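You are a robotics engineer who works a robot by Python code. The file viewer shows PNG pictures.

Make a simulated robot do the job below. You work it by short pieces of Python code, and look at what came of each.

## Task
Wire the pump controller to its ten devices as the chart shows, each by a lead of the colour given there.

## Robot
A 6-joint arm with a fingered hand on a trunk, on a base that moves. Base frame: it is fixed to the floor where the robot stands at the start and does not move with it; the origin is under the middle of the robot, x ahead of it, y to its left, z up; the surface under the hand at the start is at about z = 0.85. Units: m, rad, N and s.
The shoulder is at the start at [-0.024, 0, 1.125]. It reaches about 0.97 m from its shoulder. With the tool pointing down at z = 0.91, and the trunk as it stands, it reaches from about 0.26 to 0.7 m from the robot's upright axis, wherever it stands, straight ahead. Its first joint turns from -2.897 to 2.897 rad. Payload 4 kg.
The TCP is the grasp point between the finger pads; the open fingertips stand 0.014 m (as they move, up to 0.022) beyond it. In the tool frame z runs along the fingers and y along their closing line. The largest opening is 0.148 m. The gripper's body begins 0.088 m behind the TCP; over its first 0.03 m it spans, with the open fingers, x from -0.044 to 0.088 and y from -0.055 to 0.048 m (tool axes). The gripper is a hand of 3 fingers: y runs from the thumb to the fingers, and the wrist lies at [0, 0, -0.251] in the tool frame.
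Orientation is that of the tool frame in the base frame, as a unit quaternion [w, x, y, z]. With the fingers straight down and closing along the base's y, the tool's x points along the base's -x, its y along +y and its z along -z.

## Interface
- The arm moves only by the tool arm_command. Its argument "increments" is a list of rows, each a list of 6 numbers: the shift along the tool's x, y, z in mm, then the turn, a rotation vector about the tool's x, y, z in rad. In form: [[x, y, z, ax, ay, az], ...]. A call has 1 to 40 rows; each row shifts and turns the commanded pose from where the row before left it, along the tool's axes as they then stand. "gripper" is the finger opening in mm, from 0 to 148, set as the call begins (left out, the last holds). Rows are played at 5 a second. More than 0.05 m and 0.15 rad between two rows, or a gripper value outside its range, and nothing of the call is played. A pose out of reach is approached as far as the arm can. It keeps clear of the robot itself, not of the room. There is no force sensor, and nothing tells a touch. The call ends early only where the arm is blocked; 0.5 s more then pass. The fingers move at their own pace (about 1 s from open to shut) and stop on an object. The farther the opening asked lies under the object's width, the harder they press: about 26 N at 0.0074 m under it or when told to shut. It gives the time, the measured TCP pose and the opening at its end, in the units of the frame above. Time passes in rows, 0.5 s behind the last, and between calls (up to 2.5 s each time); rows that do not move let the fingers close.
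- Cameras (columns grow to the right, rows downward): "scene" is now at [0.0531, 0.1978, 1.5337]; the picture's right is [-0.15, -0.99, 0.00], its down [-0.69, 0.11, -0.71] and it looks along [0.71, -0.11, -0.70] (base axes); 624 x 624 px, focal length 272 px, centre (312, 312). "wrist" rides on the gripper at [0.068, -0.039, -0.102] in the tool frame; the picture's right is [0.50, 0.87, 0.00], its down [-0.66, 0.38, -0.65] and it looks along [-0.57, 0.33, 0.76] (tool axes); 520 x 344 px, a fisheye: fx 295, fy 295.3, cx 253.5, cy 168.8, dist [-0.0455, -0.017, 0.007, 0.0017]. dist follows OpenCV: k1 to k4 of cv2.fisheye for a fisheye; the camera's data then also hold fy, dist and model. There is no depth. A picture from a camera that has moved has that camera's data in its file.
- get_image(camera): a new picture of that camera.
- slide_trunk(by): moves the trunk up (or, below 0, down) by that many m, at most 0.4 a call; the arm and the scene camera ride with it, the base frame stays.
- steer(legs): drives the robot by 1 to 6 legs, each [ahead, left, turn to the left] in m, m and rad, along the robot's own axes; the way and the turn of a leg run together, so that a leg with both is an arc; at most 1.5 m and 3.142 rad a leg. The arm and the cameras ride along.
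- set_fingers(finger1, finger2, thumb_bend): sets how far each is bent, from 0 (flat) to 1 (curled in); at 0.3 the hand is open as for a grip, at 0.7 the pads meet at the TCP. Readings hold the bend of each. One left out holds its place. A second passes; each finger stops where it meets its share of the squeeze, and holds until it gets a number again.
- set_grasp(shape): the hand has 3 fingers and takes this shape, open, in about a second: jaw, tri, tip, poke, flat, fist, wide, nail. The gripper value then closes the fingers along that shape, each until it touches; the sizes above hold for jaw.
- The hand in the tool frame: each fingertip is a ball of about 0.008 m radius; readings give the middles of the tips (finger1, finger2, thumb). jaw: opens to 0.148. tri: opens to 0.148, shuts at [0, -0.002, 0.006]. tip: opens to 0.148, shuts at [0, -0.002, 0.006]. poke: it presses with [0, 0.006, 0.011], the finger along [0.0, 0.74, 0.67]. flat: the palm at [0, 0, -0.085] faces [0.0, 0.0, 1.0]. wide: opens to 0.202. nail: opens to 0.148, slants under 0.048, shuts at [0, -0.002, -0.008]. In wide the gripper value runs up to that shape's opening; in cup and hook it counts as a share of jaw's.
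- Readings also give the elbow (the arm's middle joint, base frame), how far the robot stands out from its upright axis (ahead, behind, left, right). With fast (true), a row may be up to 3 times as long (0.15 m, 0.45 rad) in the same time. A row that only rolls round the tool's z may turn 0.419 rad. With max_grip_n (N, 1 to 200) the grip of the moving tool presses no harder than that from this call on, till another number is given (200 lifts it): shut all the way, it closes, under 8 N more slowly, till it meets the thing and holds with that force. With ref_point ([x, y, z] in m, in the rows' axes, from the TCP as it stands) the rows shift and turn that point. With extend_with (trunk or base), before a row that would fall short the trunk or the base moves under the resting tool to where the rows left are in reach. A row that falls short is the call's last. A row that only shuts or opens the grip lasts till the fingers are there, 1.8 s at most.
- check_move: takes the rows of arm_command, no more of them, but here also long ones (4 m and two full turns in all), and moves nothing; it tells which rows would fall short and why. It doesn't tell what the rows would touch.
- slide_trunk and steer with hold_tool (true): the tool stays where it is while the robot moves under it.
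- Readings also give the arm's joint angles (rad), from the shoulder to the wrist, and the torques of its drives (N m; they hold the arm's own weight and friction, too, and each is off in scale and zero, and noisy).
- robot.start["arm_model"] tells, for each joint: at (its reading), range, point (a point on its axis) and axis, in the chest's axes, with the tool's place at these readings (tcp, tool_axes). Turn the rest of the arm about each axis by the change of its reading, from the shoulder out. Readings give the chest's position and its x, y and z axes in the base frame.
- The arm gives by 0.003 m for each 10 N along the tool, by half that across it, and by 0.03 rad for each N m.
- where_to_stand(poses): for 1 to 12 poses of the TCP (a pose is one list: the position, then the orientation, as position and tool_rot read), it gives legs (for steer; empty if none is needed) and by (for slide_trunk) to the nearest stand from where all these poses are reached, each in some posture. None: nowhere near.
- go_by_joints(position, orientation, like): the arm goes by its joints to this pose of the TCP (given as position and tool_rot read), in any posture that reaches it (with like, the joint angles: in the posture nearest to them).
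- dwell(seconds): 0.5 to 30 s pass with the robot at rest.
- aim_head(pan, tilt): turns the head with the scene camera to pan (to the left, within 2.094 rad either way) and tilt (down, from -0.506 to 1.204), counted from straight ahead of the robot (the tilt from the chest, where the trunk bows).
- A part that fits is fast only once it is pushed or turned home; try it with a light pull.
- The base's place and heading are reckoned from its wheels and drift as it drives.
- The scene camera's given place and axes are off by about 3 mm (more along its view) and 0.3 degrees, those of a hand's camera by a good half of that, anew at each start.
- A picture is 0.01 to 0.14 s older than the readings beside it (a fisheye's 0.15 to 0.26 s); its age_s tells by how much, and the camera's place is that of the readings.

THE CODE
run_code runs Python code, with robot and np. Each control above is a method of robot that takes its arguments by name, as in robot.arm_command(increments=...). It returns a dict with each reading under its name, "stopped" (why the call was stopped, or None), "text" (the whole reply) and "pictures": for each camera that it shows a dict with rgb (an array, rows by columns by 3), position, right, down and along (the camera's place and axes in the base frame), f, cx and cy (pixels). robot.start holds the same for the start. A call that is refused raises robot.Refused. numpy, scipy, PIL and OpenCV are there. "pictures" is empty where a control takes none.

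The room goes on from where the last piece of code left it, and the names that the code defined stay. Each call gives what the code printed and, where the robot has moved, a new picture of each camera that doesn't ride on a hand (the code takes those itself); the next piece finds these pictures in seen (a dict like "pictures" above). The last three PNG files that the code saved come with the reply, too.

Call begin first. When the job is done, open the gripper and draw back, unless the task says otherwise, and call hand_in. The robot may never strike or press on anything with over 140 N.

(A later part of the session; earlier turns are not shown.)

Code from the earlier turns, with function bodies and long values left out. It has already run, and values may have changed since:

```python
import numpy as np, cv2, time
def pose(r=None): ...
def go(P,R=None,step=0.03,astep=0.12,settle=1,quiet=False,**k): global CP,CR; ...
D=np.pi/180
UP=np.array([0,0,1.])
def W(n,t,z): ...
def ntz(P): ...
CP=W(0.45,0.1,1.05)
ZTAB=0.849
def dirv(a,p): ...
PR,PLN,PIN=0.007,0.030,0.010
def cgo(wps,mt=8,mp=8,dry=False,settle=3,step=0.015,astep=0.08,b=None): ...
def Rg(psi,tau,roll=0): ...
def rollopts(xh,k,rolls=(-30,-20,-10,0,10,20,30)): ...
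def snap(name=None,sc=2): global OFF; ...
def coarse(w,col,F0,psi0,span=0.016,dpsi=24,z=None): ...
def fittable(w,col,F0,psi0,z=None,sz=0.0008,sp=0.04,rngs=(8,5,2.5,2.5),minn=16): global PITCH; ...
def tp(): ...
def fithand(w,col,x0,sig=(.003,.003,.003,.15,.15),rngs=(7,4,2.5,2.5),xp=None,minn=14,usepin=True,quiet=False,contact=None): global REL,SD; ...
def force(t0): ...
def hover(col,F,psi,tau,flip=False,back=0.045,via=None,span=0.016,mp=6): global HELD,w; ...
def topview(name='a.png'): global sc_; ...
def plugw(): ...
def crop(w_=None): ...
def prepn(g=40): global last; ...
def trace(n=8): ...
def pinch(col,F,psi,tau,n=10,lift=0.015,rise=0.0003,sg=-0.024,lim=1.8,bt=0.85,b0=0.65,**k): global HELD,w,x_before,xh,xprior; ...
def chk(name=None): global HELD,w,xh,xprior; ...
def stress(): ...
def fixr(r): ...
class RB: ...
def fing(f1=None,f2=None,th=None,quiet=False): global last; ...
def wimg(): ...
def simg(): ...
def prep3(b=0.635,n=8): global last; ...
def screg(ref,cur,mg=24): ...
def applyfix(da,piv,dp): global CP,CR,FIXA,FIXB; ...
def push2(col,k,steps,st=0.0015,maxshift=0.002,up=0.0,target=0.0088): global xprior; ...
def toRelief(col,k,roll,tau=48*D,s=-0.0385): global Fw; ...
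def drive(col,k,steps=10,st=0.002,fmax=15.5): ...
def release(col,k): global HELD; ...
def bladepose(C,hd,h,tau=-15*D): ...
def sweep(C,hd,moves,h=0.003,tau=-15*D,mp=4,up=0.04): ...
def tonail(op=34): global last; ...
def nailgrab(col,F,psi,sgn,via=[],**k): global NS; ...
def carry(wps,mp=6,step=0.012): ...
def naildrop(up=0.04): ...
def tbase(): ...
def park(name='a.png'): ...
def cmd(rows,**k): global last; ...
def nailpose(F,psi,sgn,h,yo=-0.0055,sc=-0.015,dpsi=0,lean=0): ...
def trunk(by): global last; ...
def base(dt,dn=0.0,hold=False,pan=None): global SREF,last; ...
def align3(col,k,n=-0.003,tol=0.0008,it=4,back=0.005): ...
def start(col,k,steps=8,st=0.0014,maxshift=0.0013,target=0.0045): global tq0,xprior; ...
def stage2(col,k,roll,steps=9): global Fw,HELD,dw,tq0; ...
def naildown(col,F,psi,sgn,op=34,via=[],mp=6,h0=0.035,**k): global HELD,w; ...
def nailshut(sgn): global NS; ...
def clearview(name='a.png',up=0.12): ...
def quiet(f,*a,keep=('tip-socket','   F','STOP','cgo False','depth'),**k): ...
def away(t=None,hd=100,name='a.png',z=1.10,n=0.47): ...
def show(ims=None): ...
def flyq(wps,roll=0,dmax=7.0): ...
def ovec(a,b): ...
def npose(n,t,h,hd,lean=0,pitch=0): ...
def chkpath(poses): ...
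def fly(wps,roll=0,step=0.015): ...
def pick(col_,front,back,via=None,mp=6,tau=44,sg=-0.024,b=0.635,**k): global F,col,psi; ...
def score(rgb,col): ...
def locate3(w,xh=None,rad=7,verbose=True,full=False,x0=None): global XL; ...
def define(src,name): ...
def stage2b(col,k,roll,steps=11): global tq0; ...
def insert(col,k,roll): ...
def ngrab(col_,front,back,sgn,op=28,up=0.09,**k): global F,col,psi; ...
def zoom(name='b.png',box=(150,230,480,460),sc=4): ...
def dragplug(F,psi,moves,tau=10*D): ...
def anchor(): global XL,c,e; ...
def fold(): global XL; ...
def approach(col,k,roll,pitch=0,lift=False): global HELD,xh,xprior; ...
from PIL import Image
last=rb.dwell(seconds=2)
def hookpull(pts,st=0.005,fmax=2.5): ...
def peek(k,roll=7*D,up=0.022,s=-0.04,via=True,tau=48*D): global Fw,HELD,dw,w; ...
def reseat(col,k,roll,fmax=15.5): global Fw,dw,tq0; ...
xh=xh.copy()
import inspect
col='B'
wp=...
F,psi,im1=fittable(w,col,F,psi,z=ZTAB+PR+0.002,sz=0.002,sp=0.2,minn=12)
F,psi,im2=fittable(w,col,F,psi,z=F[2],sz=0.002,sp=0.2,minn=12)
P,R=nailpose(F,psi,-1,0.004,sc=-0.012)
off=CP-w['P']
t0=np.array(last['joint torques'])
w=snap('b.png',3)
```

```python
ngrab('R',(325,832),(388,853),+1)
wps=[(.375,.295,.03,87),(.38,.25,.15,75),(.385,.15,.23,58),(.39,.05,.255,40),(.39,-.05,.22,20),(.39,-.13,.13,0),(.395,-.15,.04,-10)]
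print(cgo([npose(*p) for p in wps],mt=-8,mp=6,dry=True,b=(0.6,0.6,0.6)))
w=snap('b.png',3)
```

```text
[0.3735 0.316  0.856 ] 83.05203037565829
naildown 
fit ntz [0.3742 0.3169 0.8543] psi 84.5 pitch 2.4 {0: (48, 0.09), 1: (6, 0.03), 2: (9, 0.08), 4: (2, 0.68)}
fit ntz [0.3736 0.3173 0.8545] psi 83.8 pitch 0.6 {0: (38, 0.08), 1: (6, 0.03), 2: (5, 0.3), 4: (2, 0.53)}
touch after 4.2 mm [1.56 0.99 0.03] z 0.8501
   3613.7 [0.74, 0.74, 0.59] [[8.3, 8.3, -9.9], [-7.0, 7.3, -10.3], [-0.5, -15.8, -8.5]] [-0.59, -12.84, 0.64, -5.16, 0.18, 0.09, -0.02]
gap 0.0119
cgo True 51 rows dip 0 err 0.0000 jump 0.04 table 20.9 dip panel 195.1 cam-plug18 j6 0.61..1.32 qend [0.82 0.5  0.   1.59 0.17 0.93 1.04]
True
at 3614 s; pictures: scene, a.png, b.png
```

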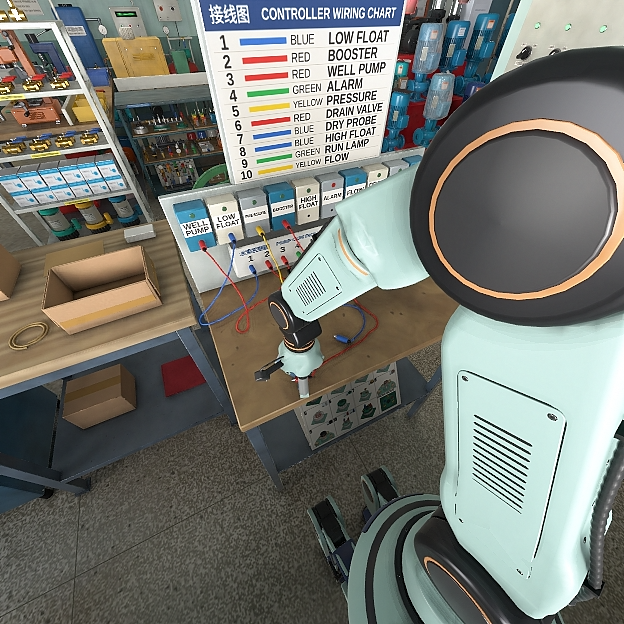

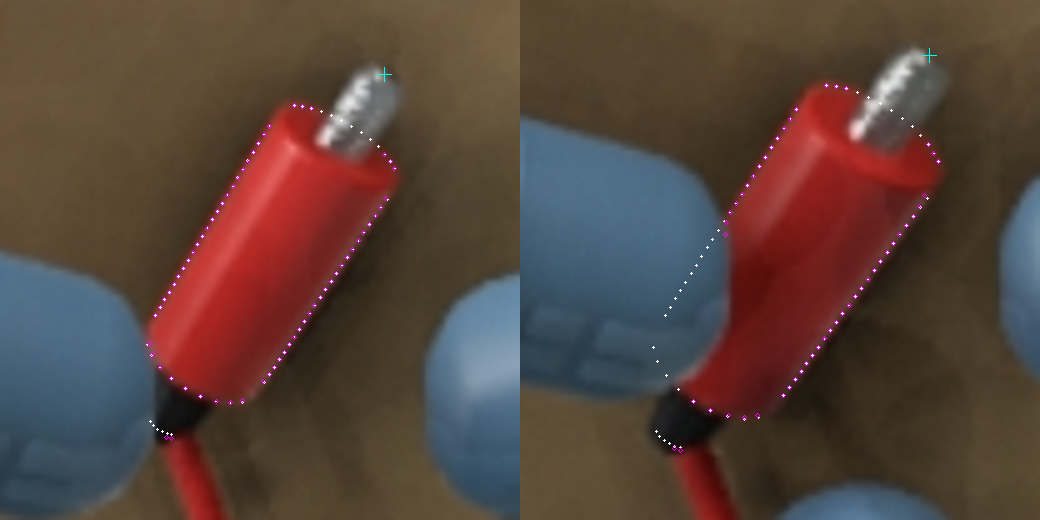

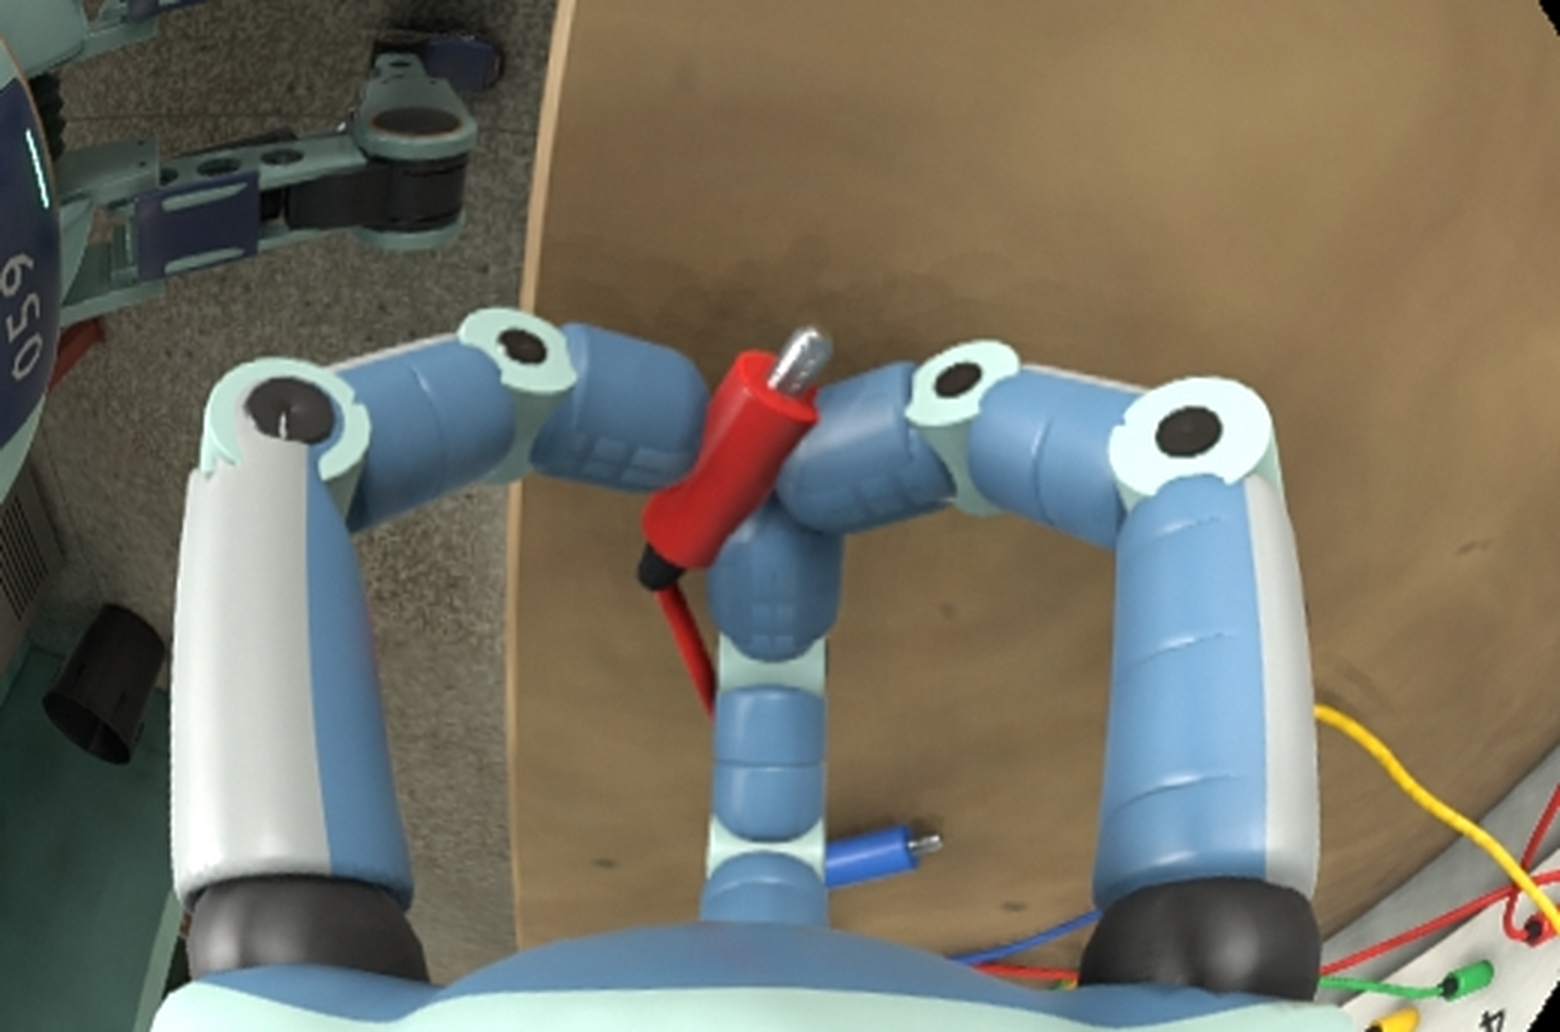

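```python
carry(wps)
w=snap('b.png',3);topview('a.png')
```

```text
cgo True 61 rows dip 0 err 0.0000 jump 0.04 table 20.9 dip panel 195.1 cam-plug18 j6 0.61..1.32 qend [0.82 0.5  0.   1.59 0.17 0.93 1.04]
at ntz [ 0.3925 -0.1533  0.893 ] err [-1.1  0.2  2. ] [-3.8  2.3  1.1] j [0.819, 0.494, 0.0, 1.6, 0.162, 0.929, 1.04]
at 3629 s; pictures: scene, b.png, a.png
```

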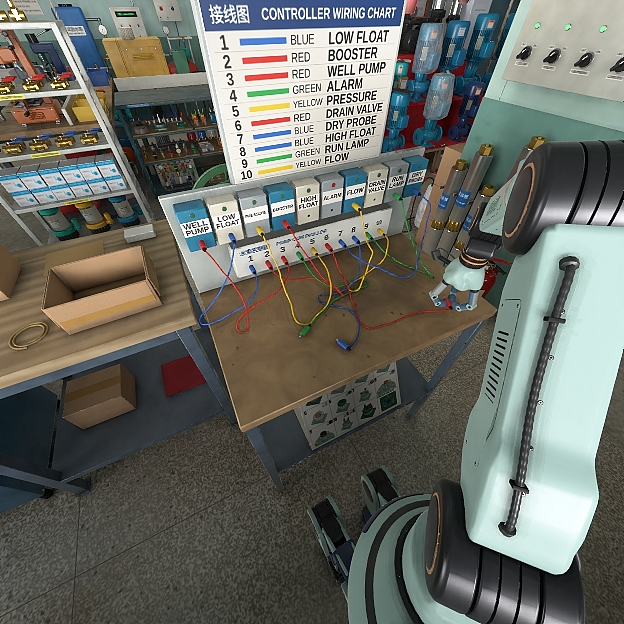

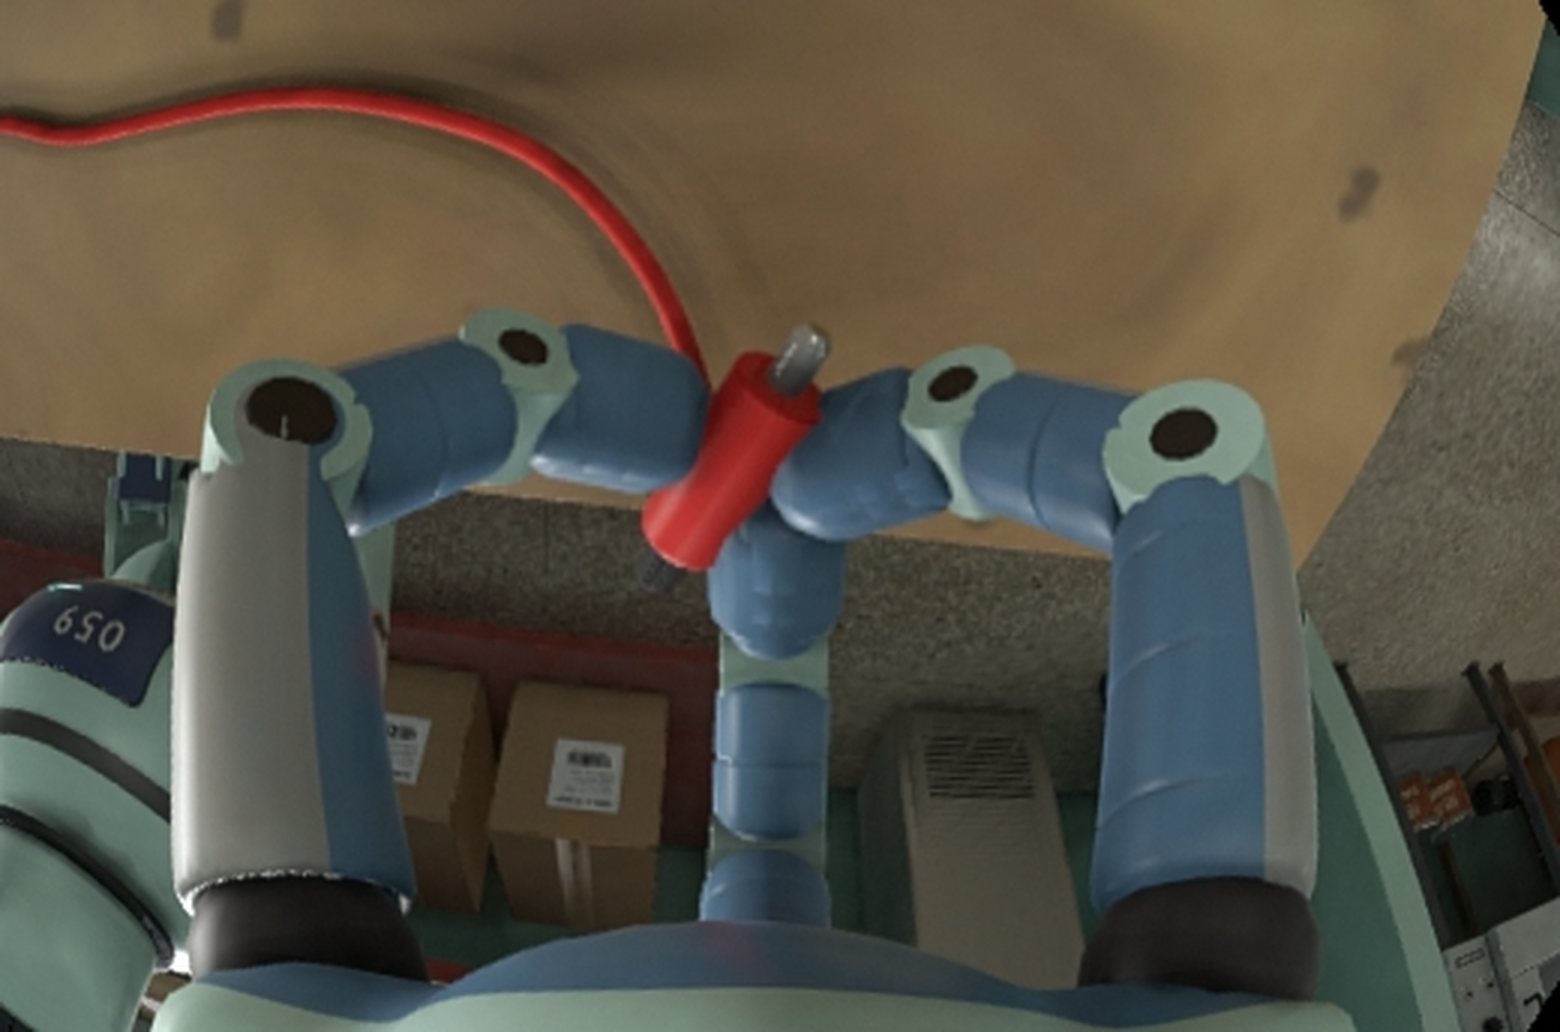

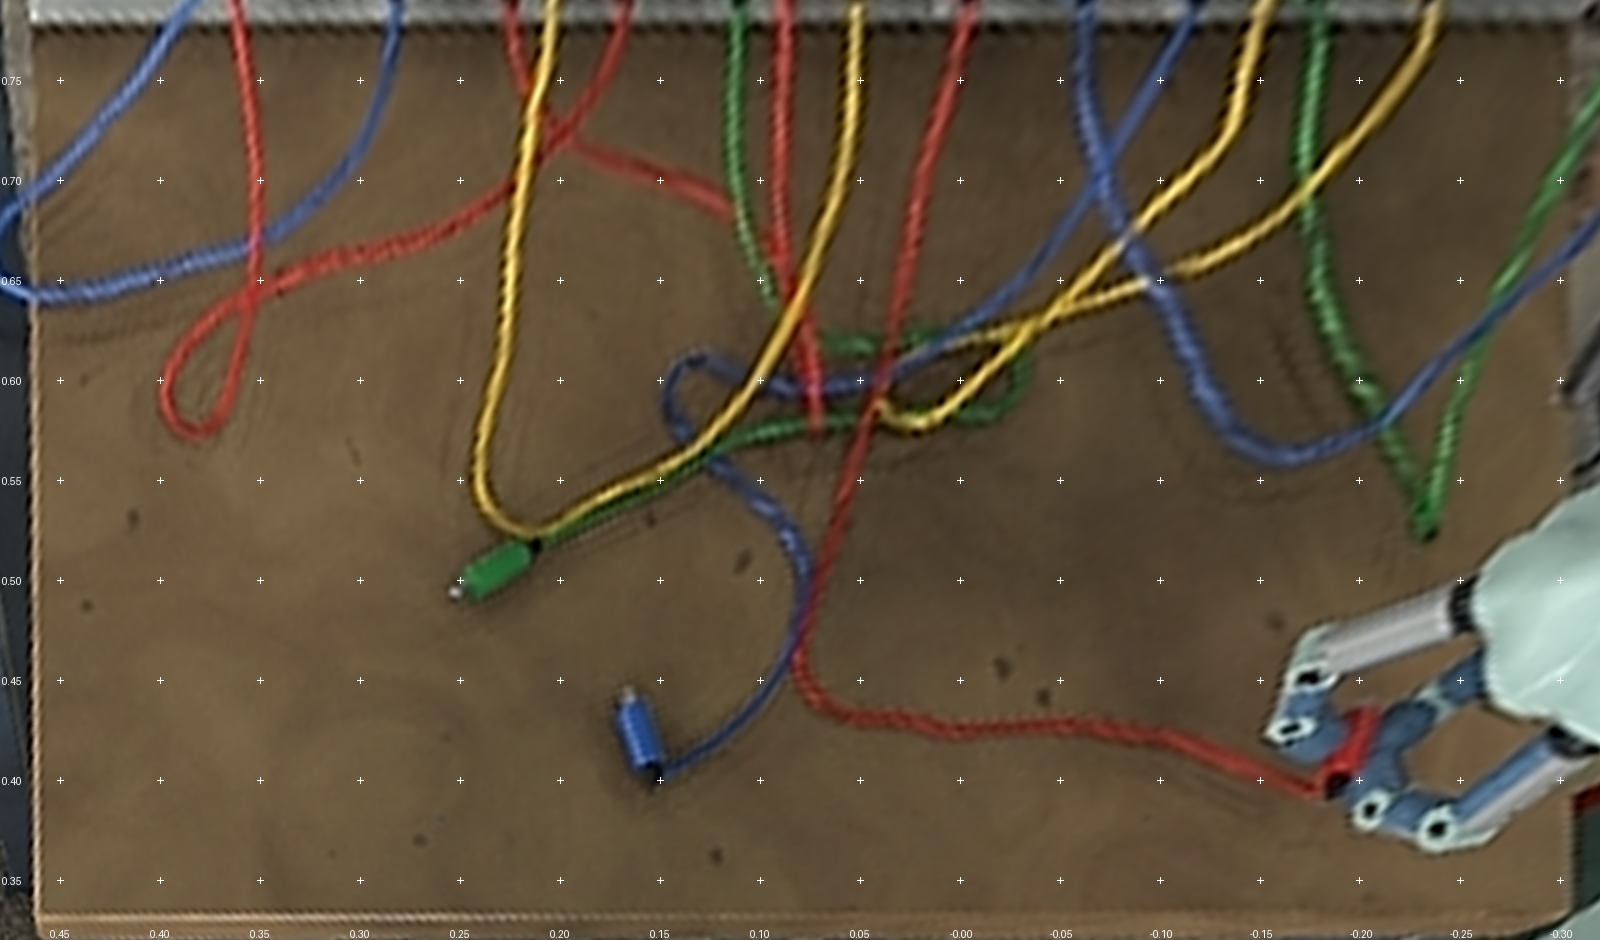

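```python
carry([(.41,-.175,.02,-15),(.465,-.175,.014,-8)])
naildrop(0.06)
w=snap('b.png',3)
F0=(W(.465,-.175,ZTAB+PR)+0.015*dirv(-8*D,0),-8*D)
F0=coarse(w,'R',*F0,dpsi=36);print(ntz(F0[0]),F0[1]/D)
go(CP+0.04*UP,quiet=True);prep3();topview('a.png')
```

```text
cgo True 8 rows dip 0 err 0.0000 jump 0.04 table 12.5 dip panel 124.6 cam-plug9 j6 0.93..1.03 qend [0.76 0.7  0.   1.29 0.15 1.03 1.09]
at ntz [ 0.4637 -0.1775  0.8659] err [-0.2  1.3  0.9] [ 0.1  2.  -1.8] j [0.757, 0.695, 0.0, 1.292, 0.145, 1.026, 1.093]
coarse 0.99 moved 3.2 mm
[ 0.4771 -0.1775  0.856 ] -8.0
   3646.3 [0.63, 0.63, 1.0] [[18.4, 10.0, 5.2], [-19.2, 10.1, 6.2], [-0.7, 29.1, -38.9]] [1.6, -21.84, 0.15, -7.34, 0.09, -0.04, -0.01]
at 3646 s; pictures: scene, b.png, a.png
```

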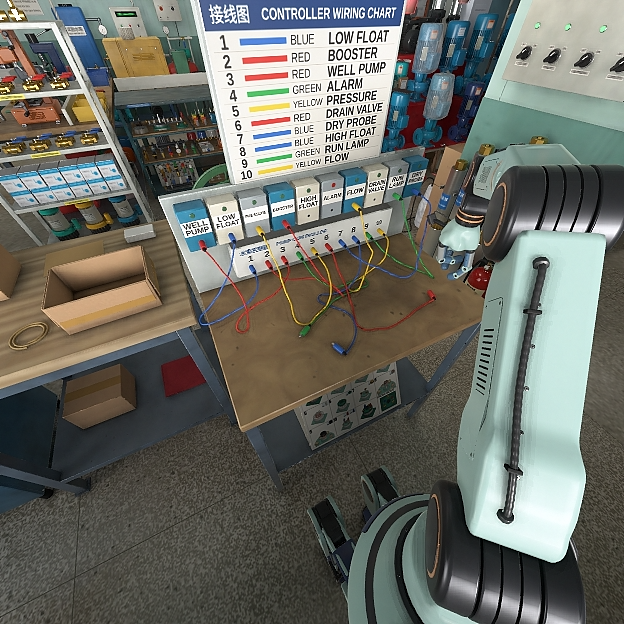

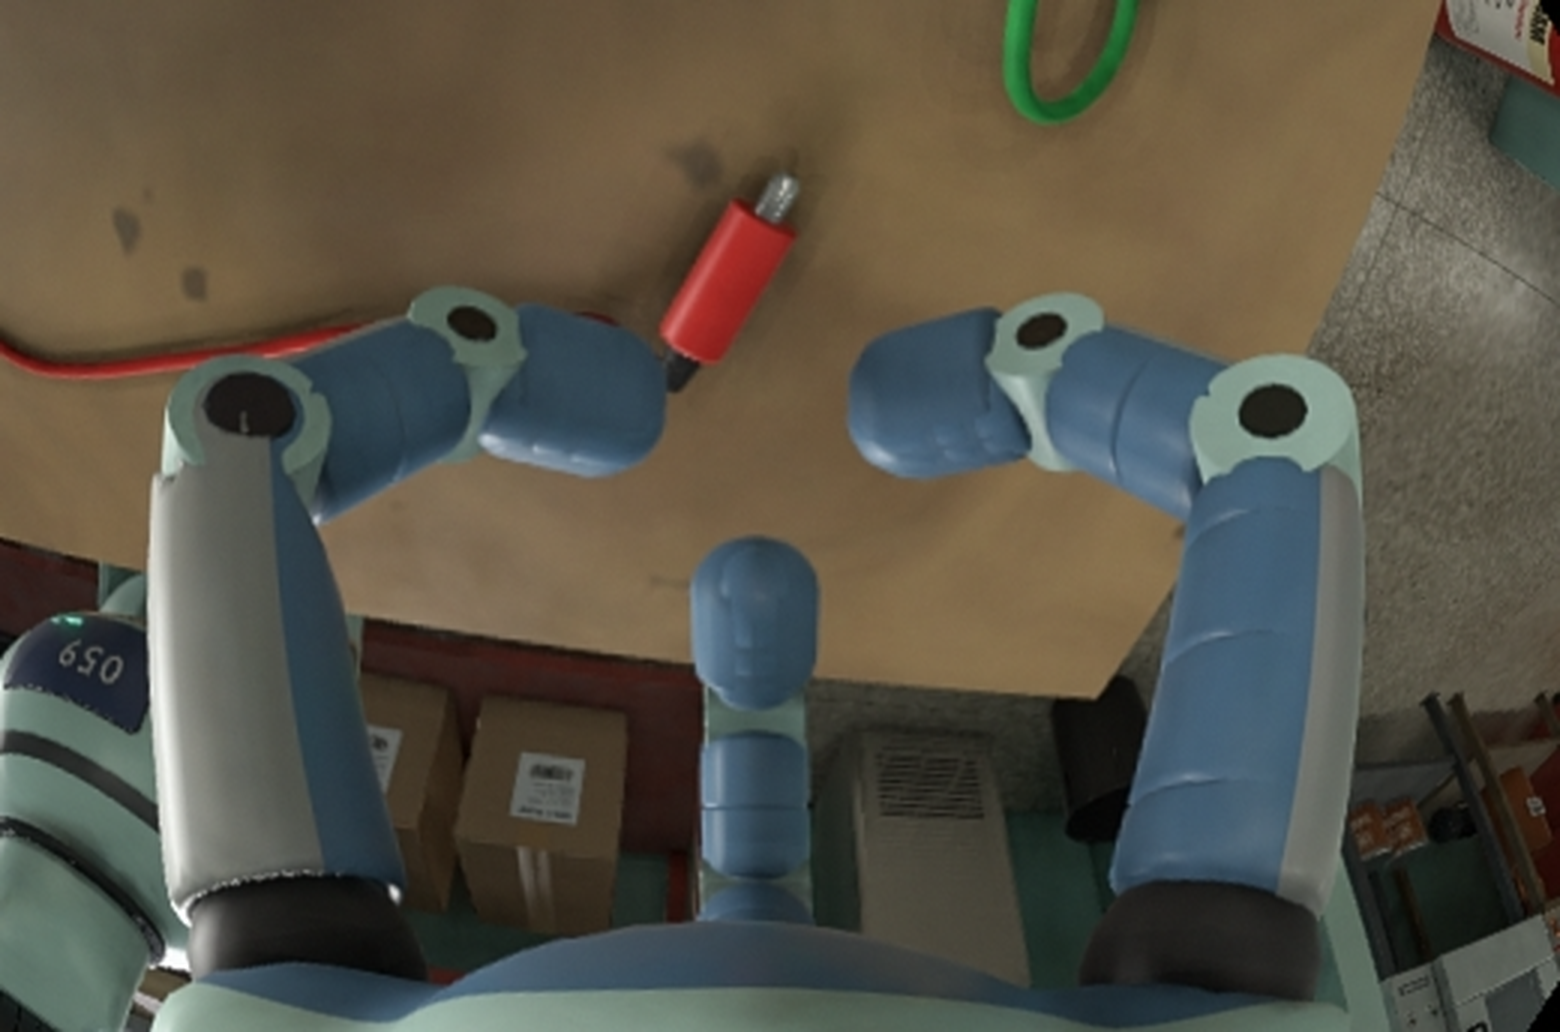

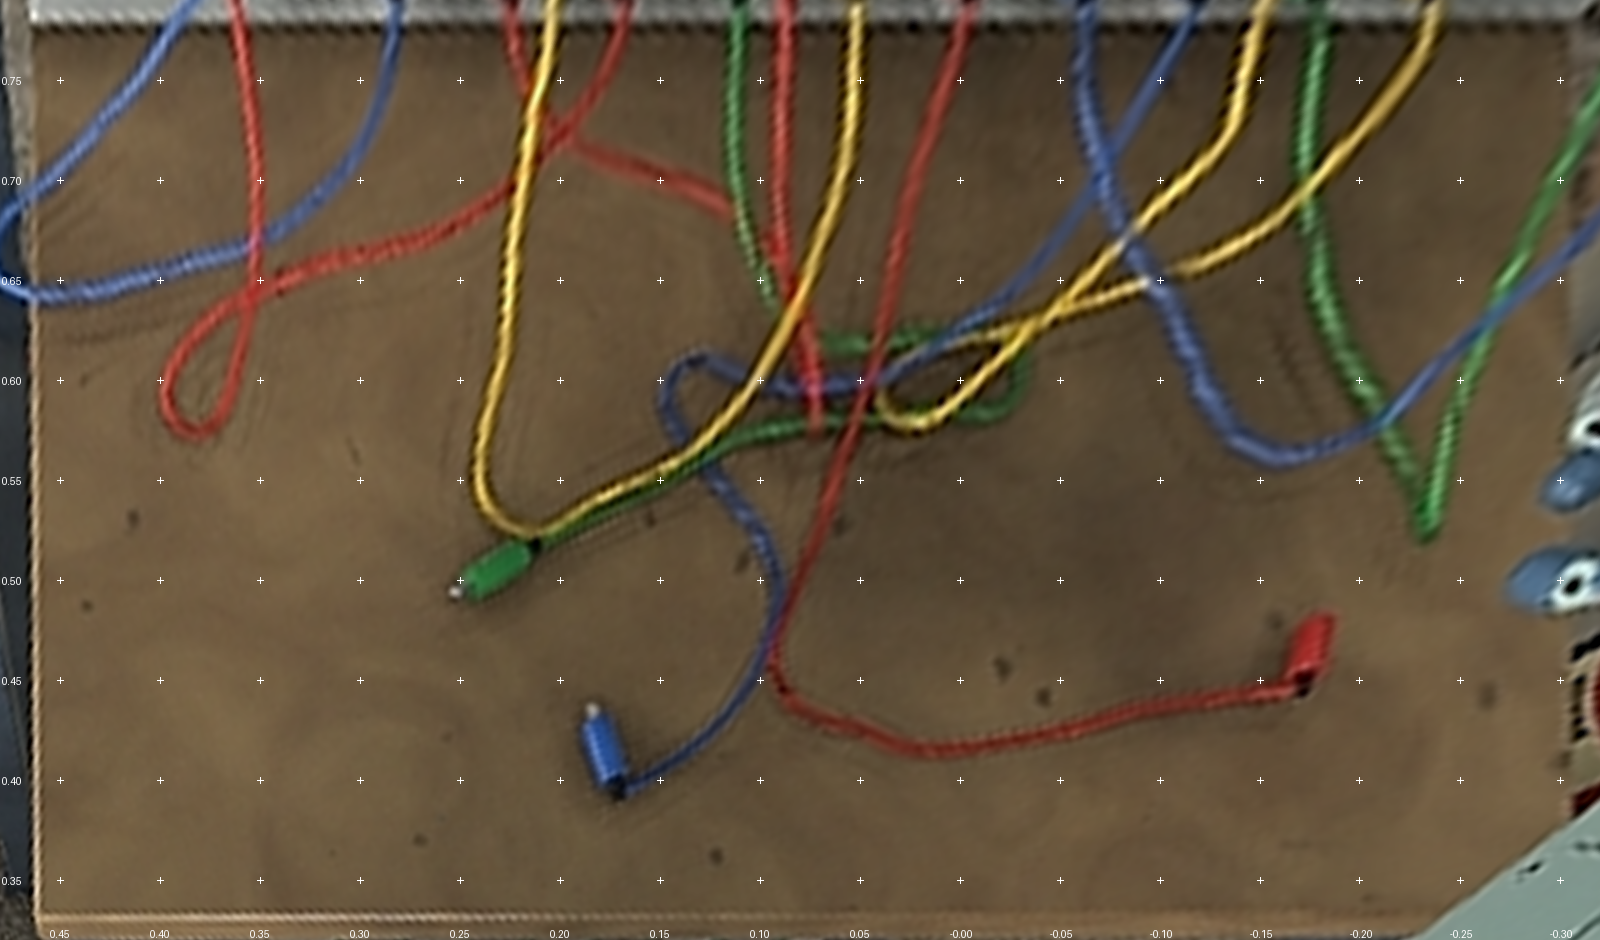

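```python
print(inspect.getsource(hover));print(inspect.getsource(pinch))
pick('R',F0,None,via=[(W(.44,-.16,.97),Rg(30*D,20*D)),(W(.44,-.165,.94),Rg(-8*D,35*D))],tau=46,sg=-0.024)
```

```text
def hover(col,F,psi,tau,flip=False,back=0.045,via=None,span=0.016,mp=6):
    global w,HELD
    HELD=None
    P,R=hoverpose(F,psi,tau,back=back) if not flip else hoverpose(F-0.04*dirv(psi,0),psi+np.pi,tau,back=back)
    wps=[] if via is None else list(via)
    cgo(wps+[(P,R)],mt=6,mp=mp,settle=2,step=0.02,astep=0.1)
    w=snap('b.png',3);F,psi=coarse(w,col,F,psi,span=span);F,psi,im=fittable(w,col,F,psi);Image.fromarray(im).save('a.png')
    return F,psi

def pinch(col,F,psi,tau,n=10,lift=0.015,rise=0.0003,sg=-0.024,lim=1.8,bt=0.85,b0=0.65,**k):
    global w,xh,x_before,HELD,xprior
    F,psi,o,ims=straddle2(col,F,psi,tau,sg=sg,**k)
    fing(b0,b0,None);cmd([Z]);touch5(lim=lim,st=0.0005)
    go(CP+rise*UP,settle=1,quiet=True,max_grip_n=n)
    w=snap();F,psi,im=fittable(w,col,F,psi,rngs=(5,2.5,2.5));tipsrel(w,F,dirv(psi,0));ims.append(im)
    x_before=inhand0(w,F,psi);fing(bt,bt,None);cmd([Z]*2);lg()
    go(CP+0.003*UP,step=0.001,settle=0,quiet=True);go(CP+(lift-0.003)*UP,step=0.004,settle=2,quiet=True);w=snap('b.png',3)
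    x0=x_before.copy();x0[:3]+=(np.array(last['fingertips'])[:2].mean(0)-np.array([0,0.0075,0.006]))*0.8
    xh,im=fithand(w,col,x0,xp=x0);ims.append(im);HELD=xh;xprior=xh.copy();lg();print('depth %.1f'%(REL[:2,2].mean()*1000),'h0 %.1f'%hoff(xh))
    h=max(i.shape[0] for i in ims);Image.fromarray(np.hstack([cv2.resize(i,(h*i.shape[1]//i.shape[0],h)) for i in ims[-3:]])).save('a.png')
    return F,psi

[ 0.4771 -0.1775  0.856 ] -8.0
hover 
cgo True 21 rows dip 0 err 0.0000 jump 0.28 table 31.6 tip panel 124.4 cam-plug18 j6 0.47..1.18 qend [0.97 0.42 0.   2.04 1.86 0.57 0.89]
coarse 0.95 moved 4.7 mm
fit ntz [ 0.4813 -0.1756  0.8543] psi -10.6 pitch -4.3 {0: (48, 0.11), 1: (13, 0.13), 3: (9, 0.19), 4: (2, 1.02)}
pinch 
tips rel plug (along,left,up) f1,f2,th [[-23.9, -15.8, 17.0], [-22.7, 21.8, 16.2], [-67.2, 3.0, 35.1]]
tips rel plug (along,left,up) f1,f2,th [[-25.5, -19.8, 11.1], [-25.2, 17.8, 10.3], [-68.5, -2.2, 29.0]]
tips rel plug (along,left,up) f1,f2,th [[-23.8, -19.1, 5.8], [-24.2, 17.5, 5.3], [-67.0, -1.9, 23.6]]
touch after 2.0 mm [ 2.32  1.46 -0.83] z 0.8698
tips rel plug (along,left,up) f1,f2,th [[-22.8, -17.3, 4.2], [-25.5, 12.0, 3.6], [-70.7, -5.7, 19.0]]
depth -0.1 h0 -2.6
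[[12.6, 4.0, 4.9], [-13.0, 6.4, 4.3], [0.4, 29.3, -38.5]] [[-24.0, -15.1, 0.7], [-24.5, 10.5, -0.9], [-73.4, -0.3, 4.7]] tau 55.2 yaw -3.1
at 3668 s; pictures: scene, b.png, a.png
```

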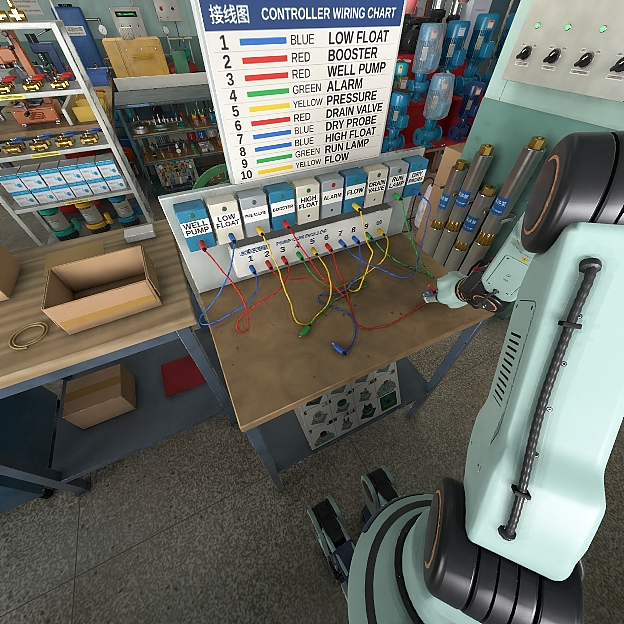

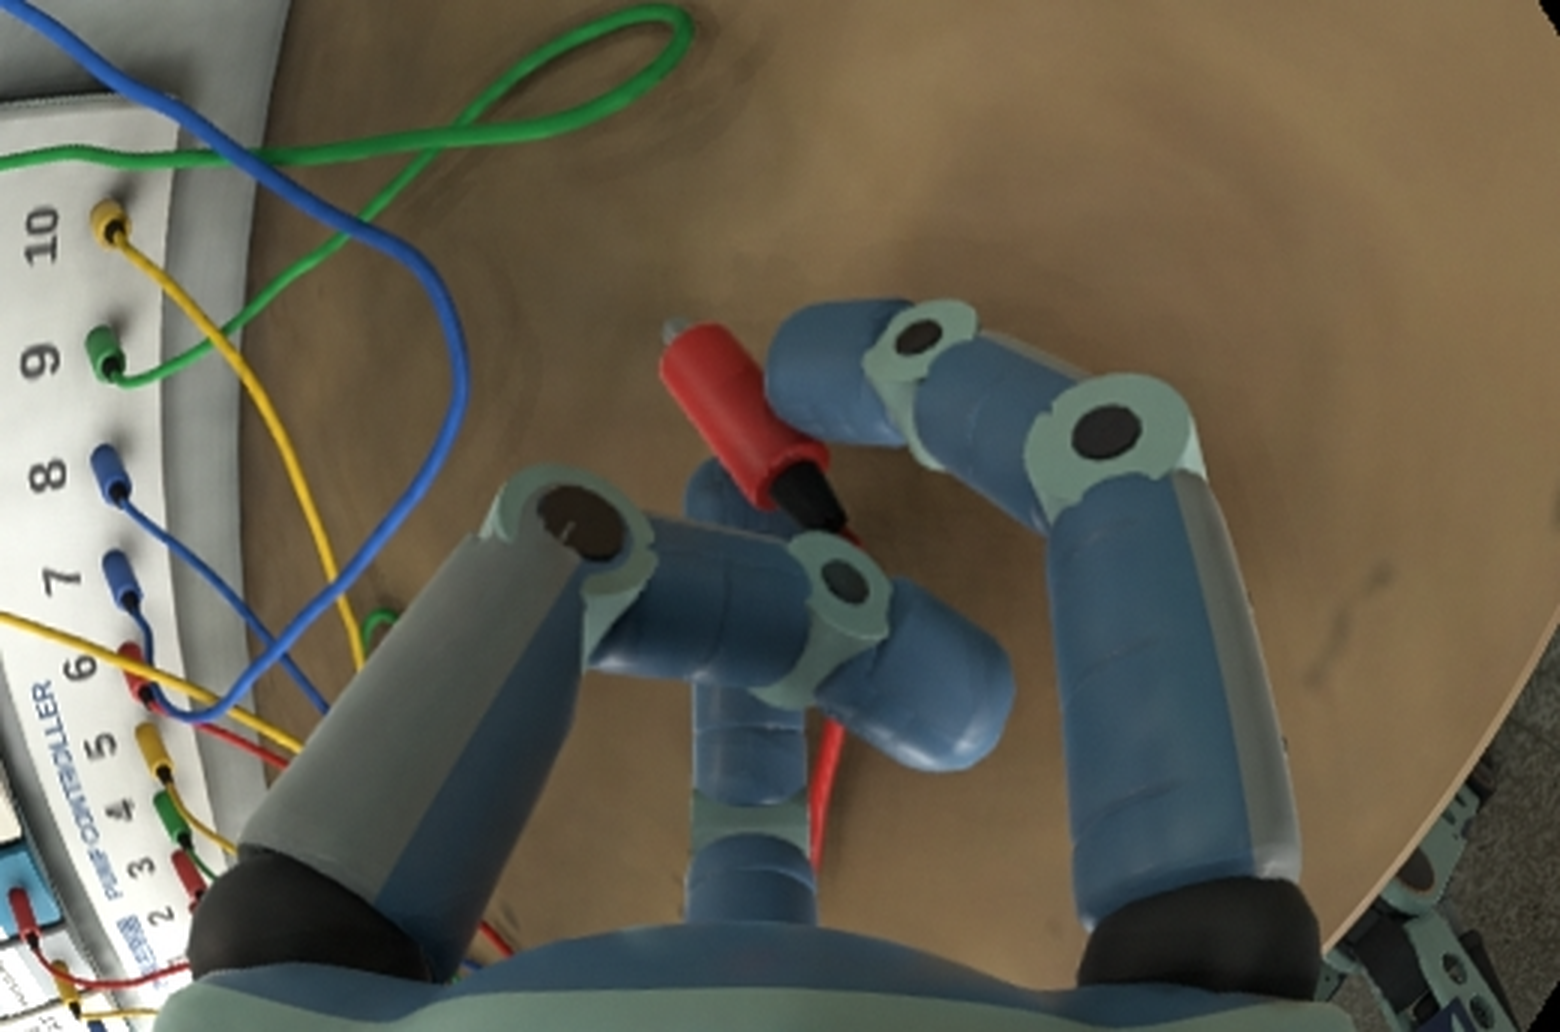

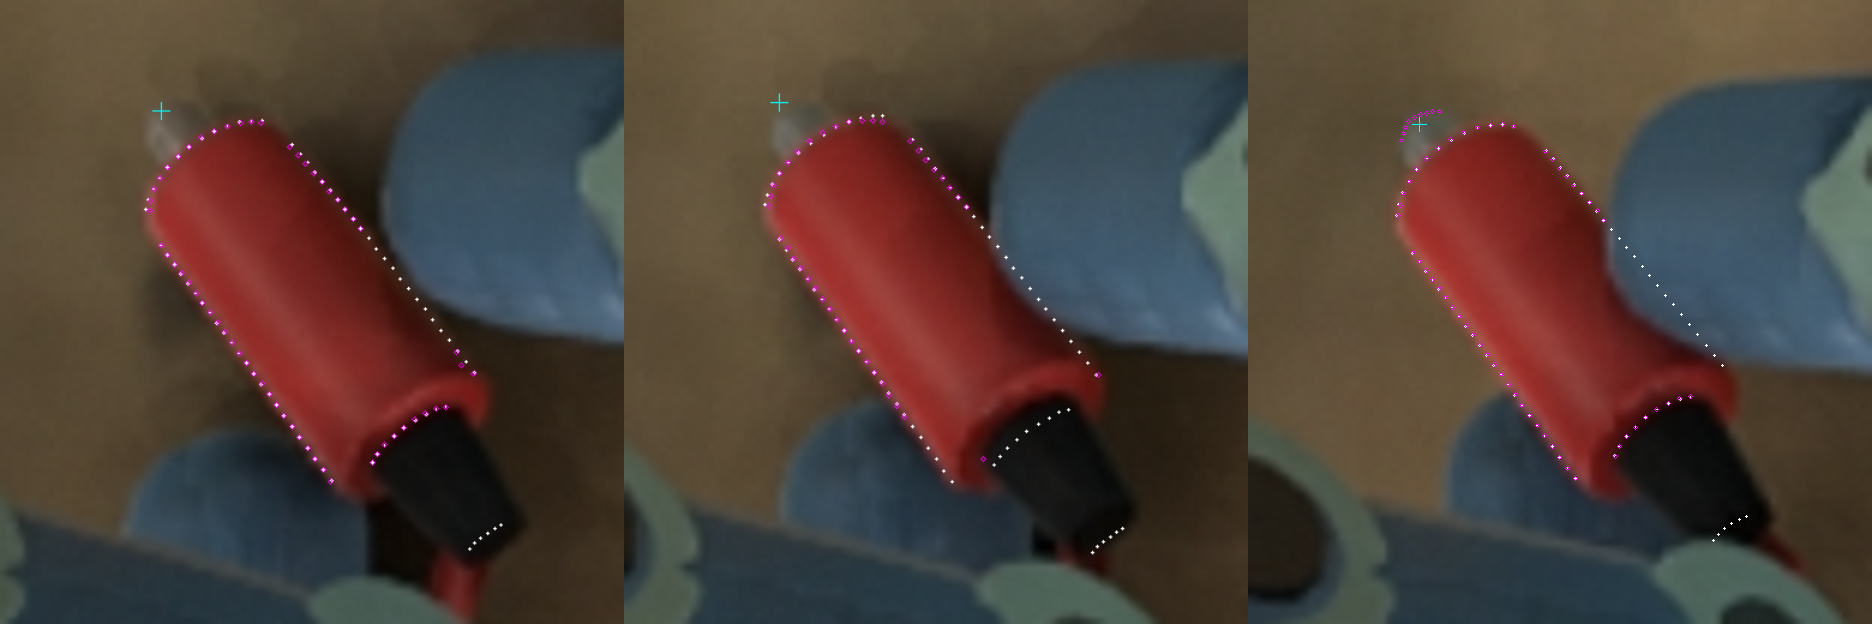

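```python
rollopts(xh,17)
```

```text
17 -30: j5 1.96 j6 0.16/0.22 j7 0.60 e0.000
   -20: j5 1.40 j6 0.27/0.30 j7 1.29 e0.000
   -10: j5 1.23 j6 0.42/0.43 j7 1.59 e0.000
   0: j5 1.18 j6 0.56/0.58 j7 1.77 e0.000
   10: j5 1.18 j6 0.70/0.72 j7 1.92 e0.000
   20: j5 1.21 j6 0.84/0.85 j7 2.05 e0.000
   30: j5 1.25 j6 0.96/0.98 j7 2.17 e0.000
at 3668 s; pictures: none, as the robot has not moved
```

```python
k=17;ROLL=3*D
flyq([(.47,-.165,.94,-5,5),(.48,-.14,1.04,3,10),(.57,-.115,1.08,9,8),(.685,-.108,1.05,11.5,3)],roll=ROLL)
print(np.round(REL*1000,1).tolist(),xh[3]/D)
show(quiet(approach,col,k,ROLL))
```

```text
fly 
   px [[231.5, 118.6], [256.7, 150.9]] tau 55.2 yaw -3.4 s -25.0 depth 0.7 corr -3.4 [[12.6, 4.0, 4.9], [-13.0, 6.4, 4.3]]
[[-24.8, -15.7, 1.5], [-25.2, 9.9, -0.1], [-74.1, -0.6, 5.5]] 55.19352771860049
approach 
[-28.7   0.8   1.7] axis yaw 0.1 pitch 0.2 | [-24.9, -15.6, 1.5 tau 54.9 yaw -3.6
[-13.5  -0.5   1.7] axis yaw 0.3 pitch -0.6 | [-24.1, -14.9, 0.3 tau 55.7 yaw -3.9
at 3676 s; pictures: scene, a.png, b.png
```

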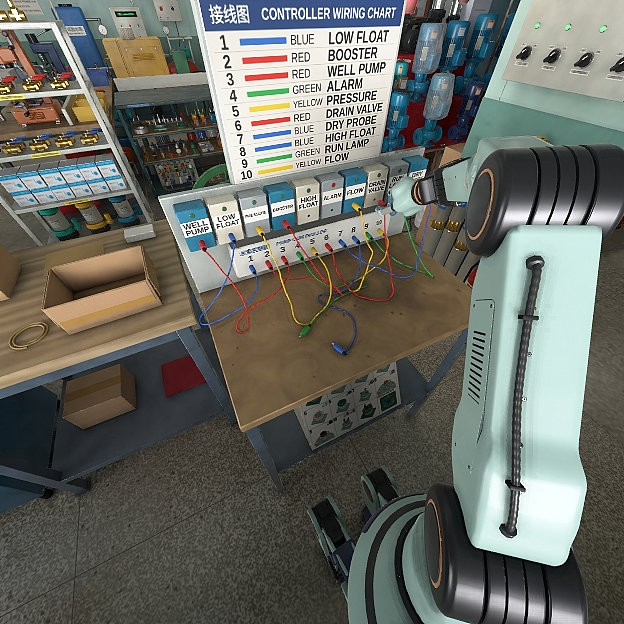

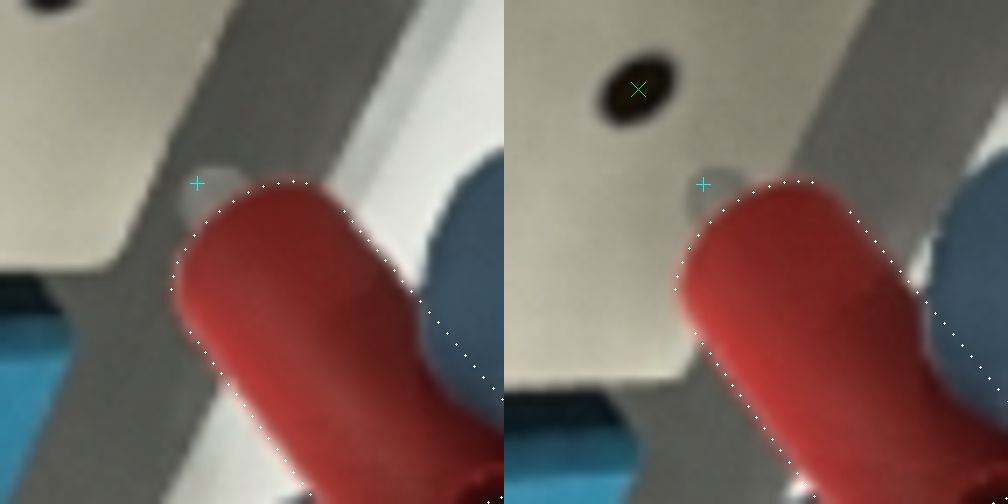

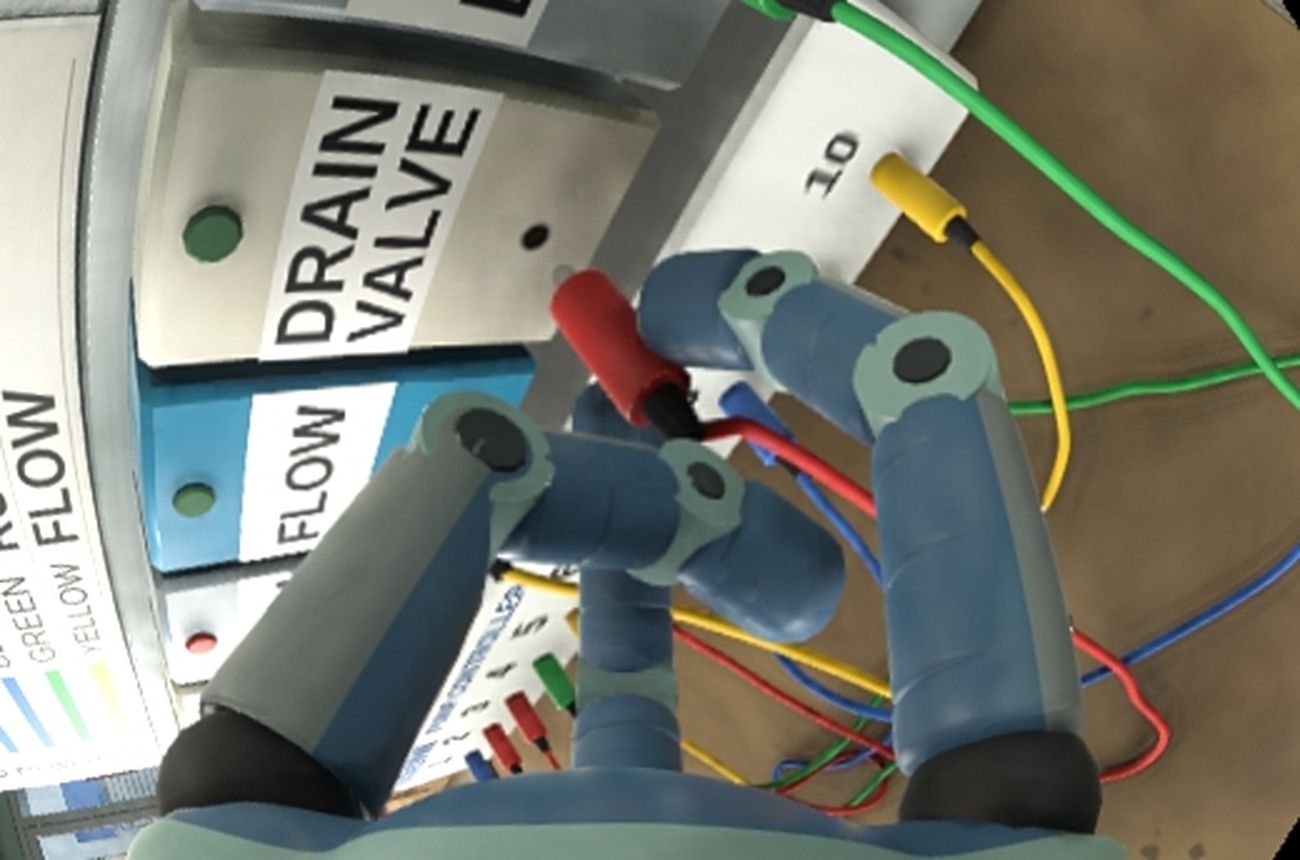

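```python
insert(col,k,ROLL)
```

```text
align3 
[-3.7  0.3  0. ] axis yaw 0.4 pitch -1.0 | [-23.9, -14.8, 0.2 tau 56.1 yaw -3.8
start 
[-2.4  0.3  0.5] axis yaw 0.8 pitch -1.4 | [-23.5, -14.4, -0.4 tau 56.5 yaw -4.2   F [ 0.2 -0.1  0.2] s -23.5
[-1.4 -0.2  0.5] axis yaw 0.9 pitch -1.5 | [-23.5, -14.4, -0.4 tau 56.5 yaw -4.3   F [ 0.6 -0.1  0. ] s -23.5
[ 0.1  0.1 -0.2] axis yaw 1.4 pitch -1.7 | [-23.6, -14.4, -0.3 tau 56.8 yaw -4.7   F [ 1.2 -0.2 -0.2] s -23.4
[ 1.   0.4 -0.5] axis yaw 1.8 pitch -1.9 | [-23.7, -14.5, -0.1 tau 56.9 yaw -5.2   F [ 1.1 -0.3  0. ] s -23.1
[ 1.6  0.3 -0.4] axis yaw 0.9 pitch -2.0 | [-23.1, -14.5, 0.0 tau 57.1 yaw -4.3   F [2.3 0.1 0.5] s -23.3
[ 2.4  0.3 -0.4] axis yaw 1.0 pitch 0.2 | [-23.0, -14.7, 0.4 tau 54.8 yaw -4.5   F [3.1 0.1 0.3] s -23.3
[ 3.1  0.5 -0.6] axis yaw 1.8 pitch -0.3 | [-23.8, -13.7, -0.0 tau 55.3 yaw -5.2   F [ 4.9 -0.1 -0.1] s -23.5
[ 3.4  0.5 -0.6] axis yaw 2.9 pitch 0.6 | [-23.8, -13.7, 0.3 tau 54.5 yaw -6.3   F [ 6.8 -0.2 -0.2] s -23.4
Traceback (most recent call last):
  File "code357", line 1, in <module>
    insert(col,k,ROLL)
    ~~~~~~^^^^^^^^^^^^
  File "code248", line 5, in insert
    if e[0]+1.2*e[2]<0.0035 or np.linalg.norm(e[1:])>0.003: raise RuntimeError('not started')
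                                                            ^^^^^^^^^^^^^^^^^^^^^^^^^^^^^^^^^
RuntimeError: not started
at 3684 s; pictures: scene, a.png, b.png
```

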